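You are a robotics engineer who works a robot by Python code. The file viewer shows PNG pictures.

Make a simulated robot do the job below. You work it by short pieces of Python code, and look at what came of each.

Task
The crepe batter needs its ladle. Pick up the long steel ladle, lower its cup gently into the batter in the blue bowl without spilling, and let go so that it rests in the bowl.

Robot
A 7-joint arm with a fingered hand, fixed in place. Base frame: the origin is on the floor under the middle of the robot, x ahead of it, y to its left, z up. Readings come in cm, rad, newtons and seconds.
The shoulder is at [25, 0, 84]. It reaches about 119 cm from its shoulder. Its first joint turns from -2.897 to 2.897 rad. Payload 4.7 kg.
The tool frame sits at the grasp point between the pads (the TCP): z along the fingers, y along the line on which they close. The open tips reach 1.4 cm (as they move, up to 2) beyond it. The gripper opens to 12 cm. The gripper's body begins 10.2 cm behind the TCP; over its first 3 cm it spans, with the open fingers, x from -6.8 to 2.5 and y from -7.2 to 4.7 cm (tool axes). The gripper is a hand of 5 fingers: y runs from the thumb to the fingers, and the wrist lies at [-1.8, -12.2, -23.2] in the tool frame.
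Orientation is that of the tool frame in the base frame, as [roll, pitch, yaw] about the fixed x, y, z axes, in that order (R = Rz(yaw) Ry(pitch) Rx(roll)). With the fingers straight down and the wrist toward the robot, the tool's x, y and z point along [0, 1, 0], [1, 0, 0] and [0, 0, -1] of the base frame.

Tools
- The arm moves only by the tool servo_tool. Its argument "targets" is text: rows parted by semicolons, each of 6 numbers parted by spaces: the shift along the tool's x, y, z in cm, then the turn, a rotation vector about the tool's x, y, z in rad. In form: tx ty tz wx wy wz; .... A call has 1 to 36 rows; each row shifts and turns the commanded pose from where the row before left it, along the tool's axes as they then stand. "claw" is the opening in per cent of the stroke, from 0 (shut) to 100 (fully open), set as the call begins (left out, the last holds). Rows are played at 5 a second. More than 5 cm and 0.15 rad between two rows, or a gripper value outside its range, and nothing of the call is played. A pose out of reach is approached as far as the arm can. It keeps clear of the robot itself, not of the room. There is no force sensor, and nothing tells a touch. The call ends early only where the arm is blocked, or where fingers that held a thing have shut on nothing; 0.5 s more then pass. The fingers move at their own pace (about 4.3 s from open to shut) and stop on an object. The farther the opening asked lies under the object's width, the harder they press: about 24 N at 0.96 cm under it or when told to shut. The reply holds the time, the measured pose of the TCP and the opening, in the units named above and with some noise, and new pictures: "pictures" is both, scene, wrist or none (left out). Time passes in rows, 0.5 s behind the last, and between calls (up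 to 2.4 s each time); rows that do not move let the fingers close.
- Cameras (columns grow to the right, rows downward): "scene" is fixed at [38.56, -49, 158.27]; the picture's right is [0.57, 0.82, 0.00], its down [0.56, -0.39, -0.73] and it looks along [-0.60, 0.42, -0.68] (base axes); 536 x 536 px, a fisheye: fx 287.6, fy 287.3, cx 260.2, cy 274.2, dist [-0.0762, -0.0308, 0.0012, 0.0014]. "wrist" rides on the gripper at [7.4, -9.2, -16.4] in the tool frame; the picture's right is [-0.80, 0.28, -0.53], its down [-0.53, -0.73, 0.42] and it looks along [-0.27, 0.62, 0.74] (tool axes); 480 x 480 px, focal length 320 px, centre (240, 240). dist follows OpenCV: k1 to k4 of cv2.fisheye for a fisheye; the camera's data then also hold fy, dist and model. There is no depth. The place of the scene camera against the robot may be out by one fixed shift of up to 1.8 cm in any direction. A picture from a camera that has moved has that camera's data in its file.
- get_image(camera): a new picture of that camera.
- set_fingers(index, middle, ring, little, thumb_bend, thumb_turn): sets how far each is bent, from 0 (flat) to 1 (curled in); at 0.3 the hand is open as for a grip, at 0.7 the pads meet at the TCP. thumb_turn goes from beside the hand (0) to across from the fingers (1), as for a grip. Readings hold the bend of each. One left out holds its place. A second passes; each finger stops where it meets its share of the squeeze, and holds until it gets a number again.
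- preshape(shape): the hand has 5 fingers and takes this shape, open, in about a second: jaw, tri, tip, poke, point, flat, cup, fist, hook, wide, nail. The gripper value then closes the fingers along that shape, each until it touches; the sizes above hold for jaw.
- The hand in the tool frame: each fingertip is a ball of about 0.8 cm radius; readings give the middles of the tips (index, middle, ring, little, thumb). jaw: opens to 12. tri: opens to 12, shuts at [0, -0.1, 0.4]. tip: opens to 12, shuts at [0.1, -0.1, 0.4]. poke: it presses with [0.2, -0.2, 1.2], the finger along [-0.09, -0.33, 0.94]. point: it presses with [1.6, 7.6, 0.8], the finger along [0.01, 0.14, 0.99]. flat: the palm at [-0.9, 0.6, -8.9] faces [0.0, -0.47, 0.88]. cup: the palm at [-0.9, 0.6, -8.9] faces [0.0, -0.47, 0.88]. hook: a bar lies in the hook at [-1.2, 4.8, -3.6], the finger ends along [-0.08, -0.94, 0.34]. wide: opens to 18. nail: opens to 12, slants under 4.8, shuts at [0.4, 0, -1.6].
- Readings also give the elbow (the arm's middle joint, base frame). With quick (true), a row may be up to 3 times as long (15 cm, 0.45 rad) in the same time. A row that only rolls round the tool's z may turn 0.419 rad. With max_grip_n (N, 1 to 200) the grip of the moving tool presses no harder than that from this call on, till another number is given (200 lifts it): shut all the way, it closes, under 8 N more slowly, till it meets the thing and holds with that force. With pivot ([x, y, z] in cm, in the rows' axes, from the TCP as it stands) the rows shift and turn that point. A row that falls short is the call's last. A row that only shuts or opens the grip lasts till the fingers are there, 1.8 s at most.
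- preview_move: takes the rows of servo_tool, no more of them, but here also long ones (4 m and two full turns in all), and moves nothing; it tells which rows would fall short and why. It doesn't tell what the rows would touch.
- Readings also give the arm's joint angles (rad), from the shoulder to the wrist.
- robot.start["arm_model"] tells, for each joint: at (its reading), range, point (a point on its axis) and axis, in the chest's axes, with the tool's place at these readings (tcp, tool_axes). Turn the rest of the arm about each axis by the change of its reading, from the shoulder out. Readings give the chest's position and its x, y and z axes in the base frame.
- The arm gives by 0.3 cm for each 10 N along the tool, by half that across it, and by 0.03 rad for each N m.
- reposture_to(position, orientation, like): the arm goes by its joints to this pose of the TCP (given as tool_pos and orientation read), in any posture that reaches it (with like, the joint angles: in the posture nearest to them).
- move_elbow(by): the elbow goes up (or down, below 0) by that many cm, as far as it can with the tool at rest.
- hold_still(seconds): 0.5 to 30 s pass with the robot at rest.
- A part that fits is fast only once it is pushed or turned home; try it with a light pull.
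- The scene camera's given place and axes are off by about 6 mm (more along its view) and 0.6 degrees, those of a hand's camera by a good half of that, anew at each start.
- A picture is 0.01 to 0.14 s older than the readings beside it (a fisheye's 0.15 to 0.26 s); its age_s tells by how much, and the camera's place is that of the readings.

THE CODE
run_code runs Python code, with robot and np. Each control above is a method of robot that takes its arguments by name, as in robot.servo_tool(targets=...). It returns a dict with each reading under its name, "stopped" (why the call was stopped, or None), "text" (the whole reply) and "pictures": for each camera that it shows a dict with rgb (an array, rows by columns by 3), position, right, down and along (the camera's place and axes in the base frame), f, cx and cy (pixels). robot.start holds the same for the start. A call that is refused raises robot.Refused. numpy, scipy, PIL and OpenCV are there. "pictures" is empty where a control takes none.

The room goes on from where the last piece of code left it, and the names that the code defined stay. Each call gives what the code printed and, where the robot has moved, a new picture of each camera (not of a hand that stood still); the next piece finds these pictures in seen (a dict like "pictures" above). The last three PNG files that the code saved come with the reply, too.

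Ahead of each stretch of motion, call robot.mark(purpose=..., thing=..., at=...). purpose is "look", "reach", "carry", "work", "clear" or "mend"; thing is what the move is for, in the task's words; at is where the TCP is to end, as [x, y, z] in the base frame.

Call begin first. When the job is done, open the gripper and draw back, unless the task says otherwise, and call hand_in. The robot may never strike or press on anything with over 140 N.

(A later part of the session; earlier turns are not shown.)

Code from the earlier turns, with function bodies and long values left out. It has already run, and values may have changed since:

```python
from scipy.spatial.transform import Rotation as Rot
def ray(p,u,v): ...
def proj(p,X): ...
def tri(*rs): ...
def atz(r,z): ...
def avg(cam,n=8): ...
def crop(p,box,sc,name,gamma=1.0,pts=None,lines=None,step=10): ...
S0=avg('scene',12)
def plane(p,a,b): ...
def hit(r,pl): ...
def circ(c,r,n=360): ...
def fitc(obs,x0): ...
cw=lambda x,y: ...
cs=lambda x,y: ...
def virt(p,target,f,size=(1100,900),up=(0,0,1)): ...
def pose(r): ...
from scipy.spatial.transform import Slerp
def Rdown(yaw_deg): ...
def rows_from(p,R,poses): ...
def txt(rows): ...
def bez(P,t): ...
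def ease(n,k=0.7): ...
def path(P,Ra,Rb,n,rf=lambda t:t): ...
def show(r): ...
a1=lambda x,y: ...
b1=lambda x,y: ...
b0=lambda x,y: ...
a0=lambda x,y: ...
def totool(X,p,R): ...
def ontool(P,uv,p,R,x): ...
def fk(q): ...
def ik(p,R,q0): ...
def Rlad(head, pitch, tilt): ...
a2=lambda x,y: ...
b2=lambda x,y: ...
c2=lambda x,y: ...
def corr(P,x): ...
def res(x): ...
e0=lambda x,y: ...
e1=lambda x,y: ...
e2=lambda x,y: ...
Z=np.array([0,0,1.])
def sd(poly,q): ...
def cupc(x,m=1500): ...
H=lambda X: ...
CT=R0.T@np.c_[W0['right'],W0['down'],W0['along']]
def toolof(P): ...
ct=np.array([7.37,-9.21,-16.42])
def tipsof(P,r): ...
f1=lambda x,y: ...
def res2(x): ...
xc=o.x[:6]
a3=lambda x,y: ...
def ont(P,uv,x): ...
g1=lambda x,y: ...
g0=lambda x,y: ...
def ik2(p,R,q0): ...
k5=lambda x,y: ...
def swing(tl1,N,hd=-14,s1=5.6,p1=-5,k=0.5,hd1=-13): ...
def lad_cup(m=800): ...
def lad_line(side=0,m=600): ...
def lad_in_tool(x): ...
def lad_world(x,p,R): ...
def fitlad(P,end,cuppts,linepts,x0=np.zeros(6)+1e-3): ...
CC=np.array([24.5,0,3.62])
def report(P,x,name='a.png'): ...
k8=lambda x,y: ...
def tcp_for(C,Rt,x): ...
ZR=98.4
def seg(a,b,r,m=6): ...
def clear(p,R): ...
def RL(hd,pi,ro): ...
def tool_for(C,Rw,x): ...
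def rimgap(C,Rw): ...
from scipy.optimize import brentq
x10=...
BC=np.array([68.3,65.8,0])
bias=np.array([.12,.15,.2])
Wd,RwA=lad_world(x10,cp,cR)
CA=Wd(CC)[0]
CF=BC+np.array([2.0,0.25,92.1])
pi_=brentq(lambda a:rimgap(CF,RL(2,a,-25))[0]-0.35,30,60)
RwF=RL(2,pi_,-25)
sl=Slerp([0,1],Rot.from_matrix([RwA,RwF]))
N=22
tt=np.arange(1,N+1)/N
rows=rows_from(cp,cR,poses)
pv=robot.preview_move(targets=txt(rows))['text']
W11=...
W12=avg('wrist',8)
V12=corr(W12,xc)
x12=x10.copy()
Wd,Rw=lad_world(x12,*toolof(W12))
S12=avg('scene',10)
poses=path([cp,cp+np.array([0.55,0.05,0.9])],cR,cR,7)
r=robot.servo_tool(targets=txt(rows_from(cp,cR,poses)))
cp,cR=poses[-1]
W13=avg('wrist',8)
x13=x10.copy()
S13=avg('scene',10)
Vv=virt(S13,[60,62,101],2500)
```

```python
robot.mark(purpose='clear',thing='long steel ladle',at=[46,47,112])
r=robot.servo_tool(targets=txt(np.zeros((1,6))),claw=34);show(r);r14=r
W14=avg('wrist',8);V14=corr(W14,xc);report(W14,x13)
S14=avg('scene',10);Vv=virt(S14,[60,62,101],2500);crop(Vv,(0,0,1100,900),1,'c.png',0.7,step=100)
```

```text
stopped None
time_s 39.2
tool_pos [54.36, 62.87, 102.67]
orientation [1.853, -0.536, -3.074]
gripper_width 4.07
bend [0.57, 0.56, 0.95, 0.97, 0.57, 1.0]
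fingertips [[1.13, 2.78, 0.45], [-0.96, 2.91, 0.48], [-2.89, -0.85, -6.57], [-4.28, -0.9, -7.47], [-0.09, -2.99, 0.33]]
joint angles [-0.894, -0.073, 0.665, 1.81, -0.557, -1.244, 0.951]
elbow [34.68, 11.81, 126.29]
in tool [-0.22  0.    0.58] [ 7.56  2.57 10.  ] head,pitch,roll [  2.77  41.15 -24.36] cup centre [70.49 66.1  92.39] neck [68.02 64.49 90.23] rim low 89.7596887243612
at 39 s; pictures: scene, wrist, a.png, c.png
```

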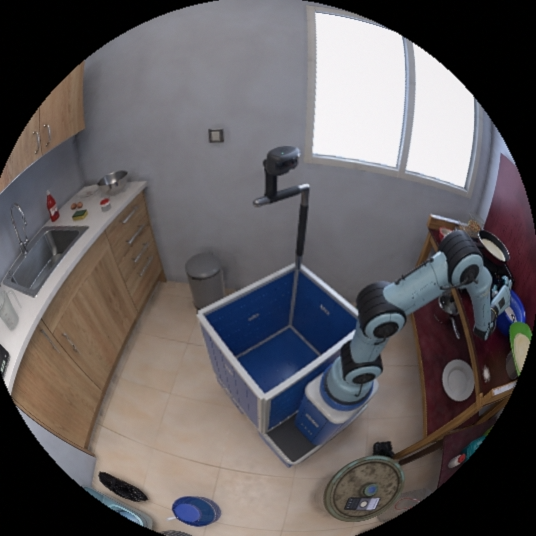

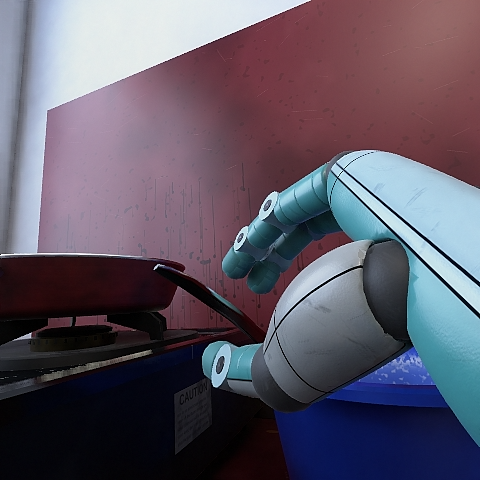

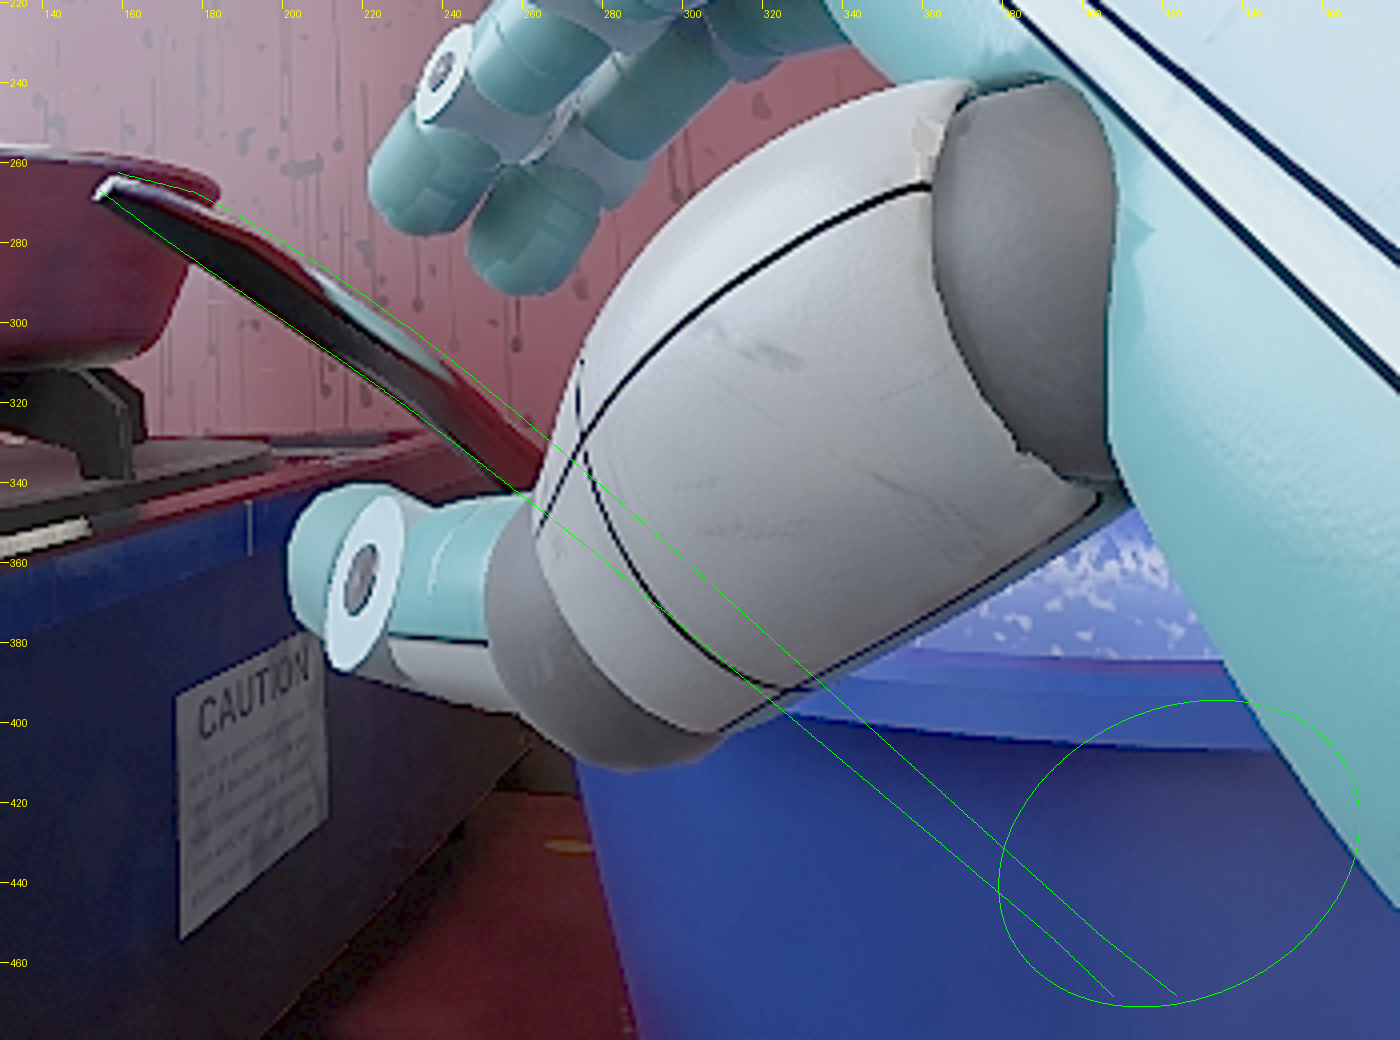

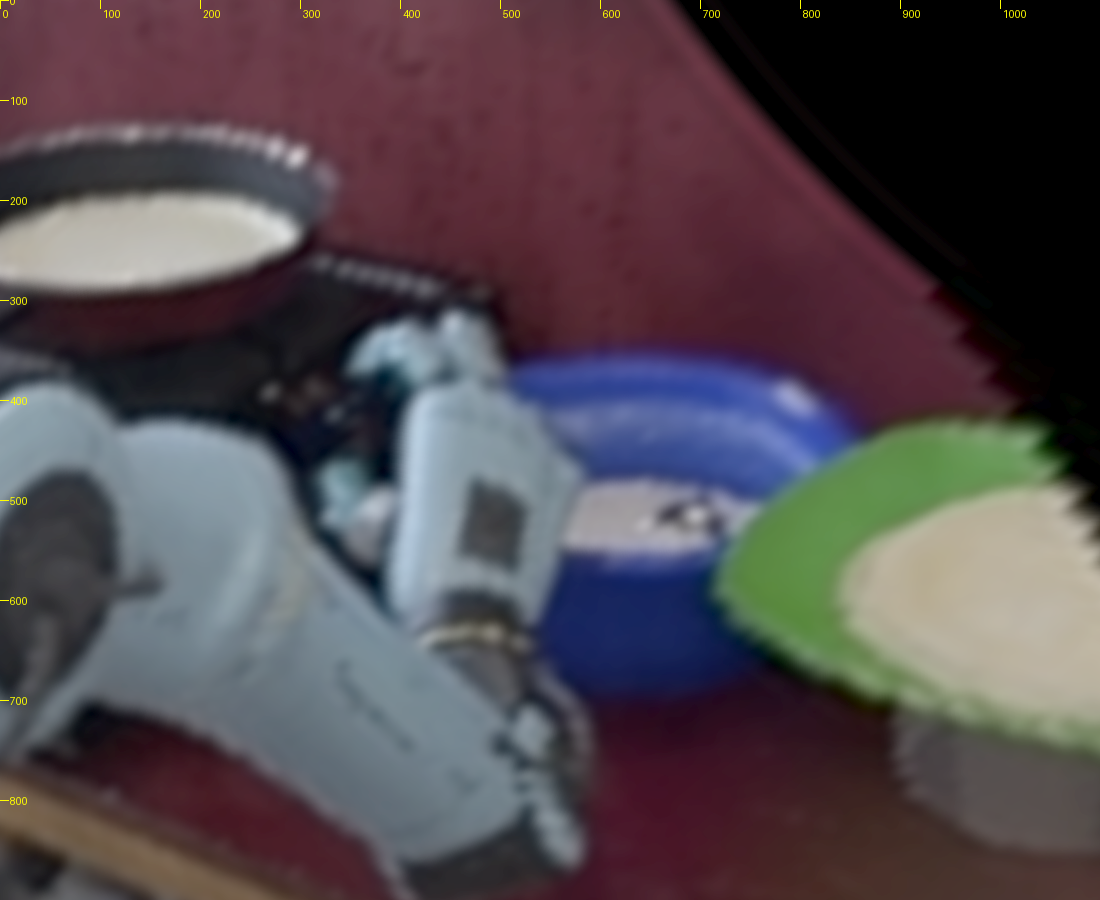

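```python
print(Rot.from_matrix(cR@Rdown(180).T).as_euler('ZYX',degrees=True))
def camat(p,R):
    C=R@CT;return dict(position=p+R@ct,right=C[:,0],down=C[:,1],along=C[:,2],f=320.3,cx=240,cy=240)
for pe in[(49,48,117),(52,48,120)]:
  for a in[(4,31,74),(-25,25,60),(-35,25,50),(-40,30,55),(-45,20,50),(-45,35,45)]:
    Re=Rlad(*a);q,e=ik(np.array(pe),Re,r14['joint angles']);c=camat(np.array(pe),Re)
    print(pe,a,proj(c,[[70.5,66,92],[50,63,106]]).ravel(),c['position'],q,round(e,2))
```

```text
[ 3.97 30.71 73.77]
(49, 48, 117) (4, 31, 74) [360.6  508.28 198.91 422.64] [ 41.75  29.13 117.09] [-0.73 -0.47  0.49  2.08 -0.78 -1.09  1.26] 0.0
(49, 48, 117) (-25, 25, 60) [240.21 449.07 126.16 388.62] [ 35.08  33.72 120.33] [-1.   -0.61  0.43  2.12 -0.17 -0.48  0.6 ] 0.0
(49, 48, 117) (-35, 25, 50) [219.46 402.68 115.22 361.97] [ 34.13  35.83 123.29] [-1.1  -0.5   0.19  2.18  0.44 -0.28  0.02] 0.0
(49, 48, 117) (-40, 30, 55) [211.43 417.38 103.88 389.42] [ 32.79  37.15 122.31] [-1.21 -0.49  0.2   2.22  0.77 -0.52 -0.19] 0.0
(49, 48, 117) (-45, 20, 50) [174.28 399.53  78.65 360.09] [ 31.87  38.97 122.81] [-1.27 -0.44  0.12  2.19  1.11 -0.52 -0.68] 0.0
(49, 48, 117) (-45, 35, 45) [223.28 376.02 118.16 369.57] [ 33.98  37.39 125.4 ] [-1.19 -0.43  0.07  2.21  1.11 -0.36 -0.43] 0.0
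(52, 48, 120) (4, 31, 74) [343.71 545.15 168.55 463.87] [ 44.75  29.13 120.09] [-0.68 -0.43  0.46  2.01 -0.85 -1.08  1.35] 0.0
(52, 48, 120) (-25, 25, 60) [222.08 478.28  89.55 429.16] [ 38.08  33.72 123.33] [-0.92 -0.58  0.42  2.04 -0.39 -0.45  0.81] 0.0
(52, 48, 120) (-35, 25, 50) [202.38 428.06  80.47 400.94] [ 37.13  35.83 126.29] [-1.01 -0.52  0.27  2.04  0.14 -0.18  0.3 ] 0.0
(52, 48, 120) (-40, 30, 55) [197.29 446.87  70.62 437.55] [ 35.79  37.15 125.31] [-1.11 -0.46  0.18  2.15  0.69 -0.41 -0.13] 0.0
(52, 48, 120) (-45, 20, 50) [155.74 425.93  37.85 403.13] [ 34.87  38.97 125.81] [-1.17 -0.41  0.08  2.14  1.12 -0.41 -0.72] 0.0
(52, 48, 120) (-45, 35, 45) [211.74 402.46  92.23 414.5 ] [ 36.98  37.39 128.4 ] [-1.09 -0.38  0.02  2.16  1.12 -0.25 -0.47] 0.0
at 39 s; pictures: none, as the robot has not moved
```

```python
pe=np.array([48,47,117.]);Re=Rlad(-25,25,59)
poses=path([cp,cp+np.array([-0.5,-7,1.0]),cp+np.array([-3.5,-12,5]),pe],cR,Re,15,rf=lambda t:t*t)
print([min(min(v) for v in clear(*q).values()) for q in poses])
rows=rows_from(cp,cR,poses)
pv=robot.preview_move(targets=txt(rows))['text'];print(pv)
if 'every row is in reach' in pv:
    robot.mark(purpose='clear',thing='long steel ladle',at=[float(v) for v in pe])
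    r=robot.servo_tool(targets=txt(rows),claw=55);show(r);cp,cR=poses[-1]
    W15=avg('wrist',8);V15=corr(W15,xc)
    crop(V15,(80,280,400,480),4,'a.png',0.6,lines=[circ(BC+ZR*Z,11.9)],step=20)
    S15=avg('scene',10);Vv=virt(S15,[60,62,99],2000);crop(Vv,(0,0,1100,900),1,'b.png',0.7,step=100)
    Vv=virt(S0,[60,62,99],2000);crop(Vv,(0,0,1100,900),1,'c.png',0.7,step=100)
```

```text
[1.7, 2.1, 2.7, 3.8, 5.2, 6.4, 8.2, 9.6, 11.3, 13.3, 15.4, 17.4, 19.3, 20.8, 21.8]
every row is in reach
fingertips at the last pose, as now bent (base frame): [[48.6, 48.7, 119.5], [50.4, 48.0, 118.7], [48.8, 39.9, 118.3], [49.8, 38.7, 118.0], [46.4, 46.4, 114.6]]
stopped None
time_s 42.7
tool_pos [47.91, 47.0, 117.21]
orientation [2.113, -0.436, 2.705]
gripper_width 6.44
bend [0.48, 0.48, 0.95, 0.96, 0.49, 1.0]
fingertips [[1.08, 4.18, 0.52], [-1.01, 4.11, 0.5], [-3.0, -0.83, -6.68], [-4.28, -0.9, -7.47], [0.0, -4.1, 0.43]]
joint angles [-1.012, -0.646, 0.424, 2.133, -0.18, -0.443, 0.607]
elbow [16.92, -13.37, 128.23]
at 43 s; pictures: scene, wrist, a.png, b.png, c.png
```

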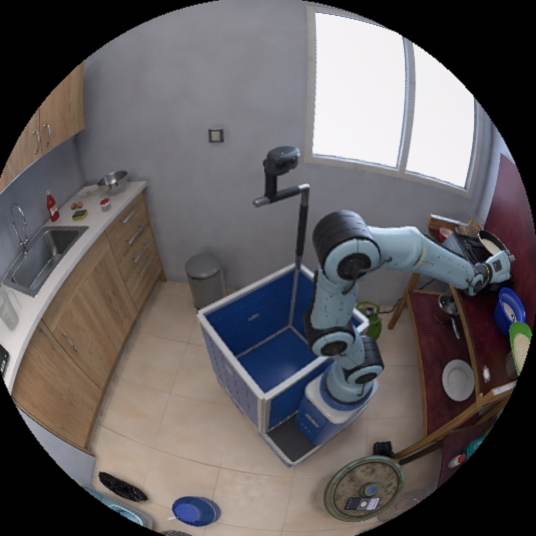

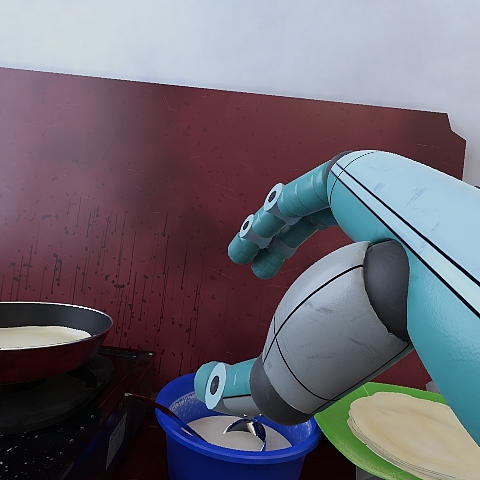

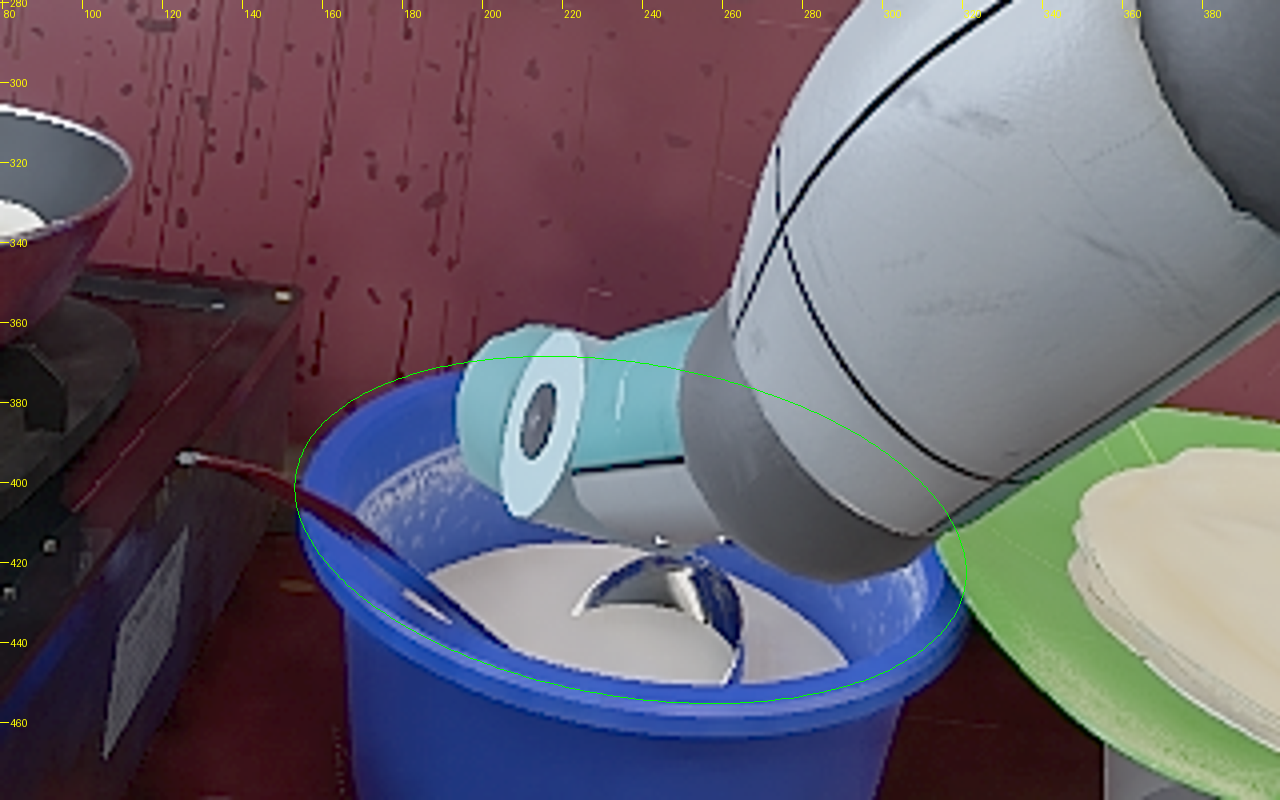

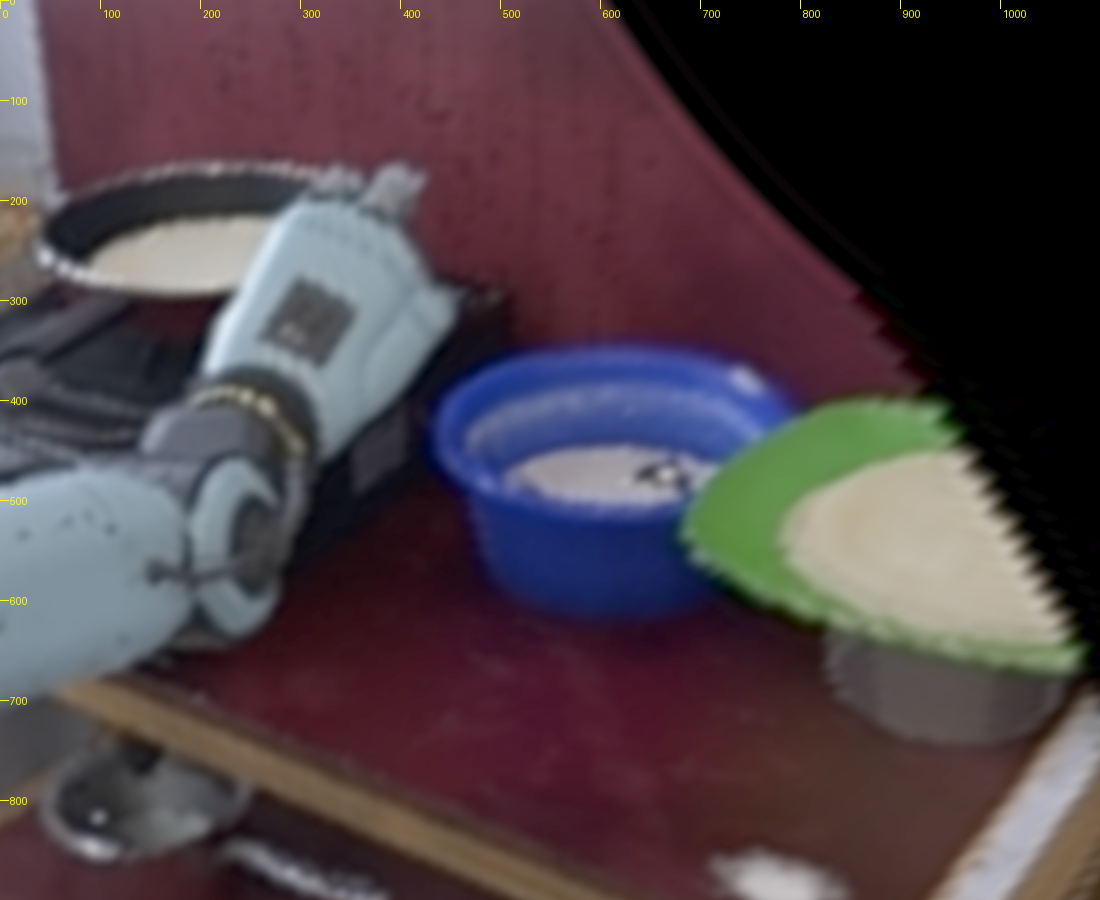

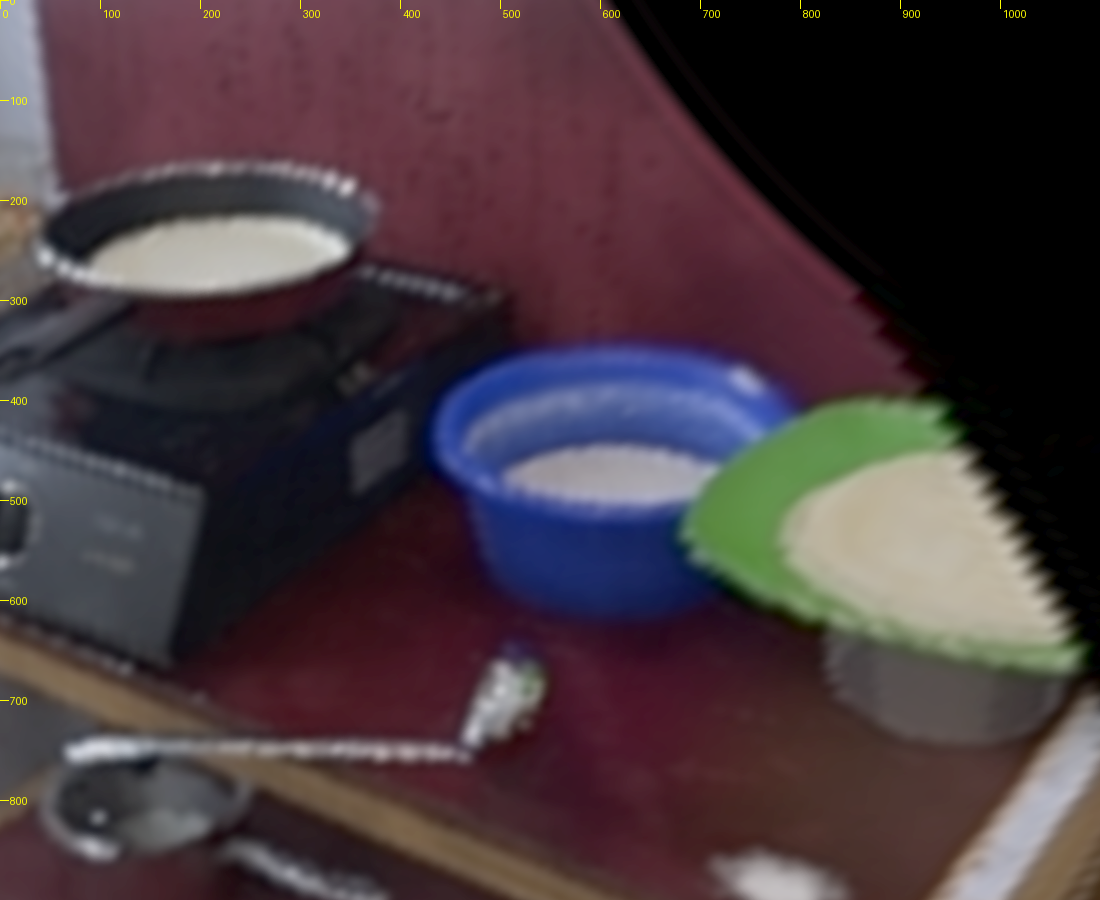

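```python
print(tri(ray(V14,*k8(104,187)),ray(V15,80+180/4-.5,280+457/4-.5)), lad_world(x13,*toolof(W14))[0]([0,0,-1.2]))
```

```text
(array([ 49.1 ,  62.5 , 105.04]), [0.04, 0.04]) [[ 49.28  63.09 105.2 ]]
at 43 s; pictures: none, as the robot has not moved
```

Request:
hand_in()

```text
Handed in.
```

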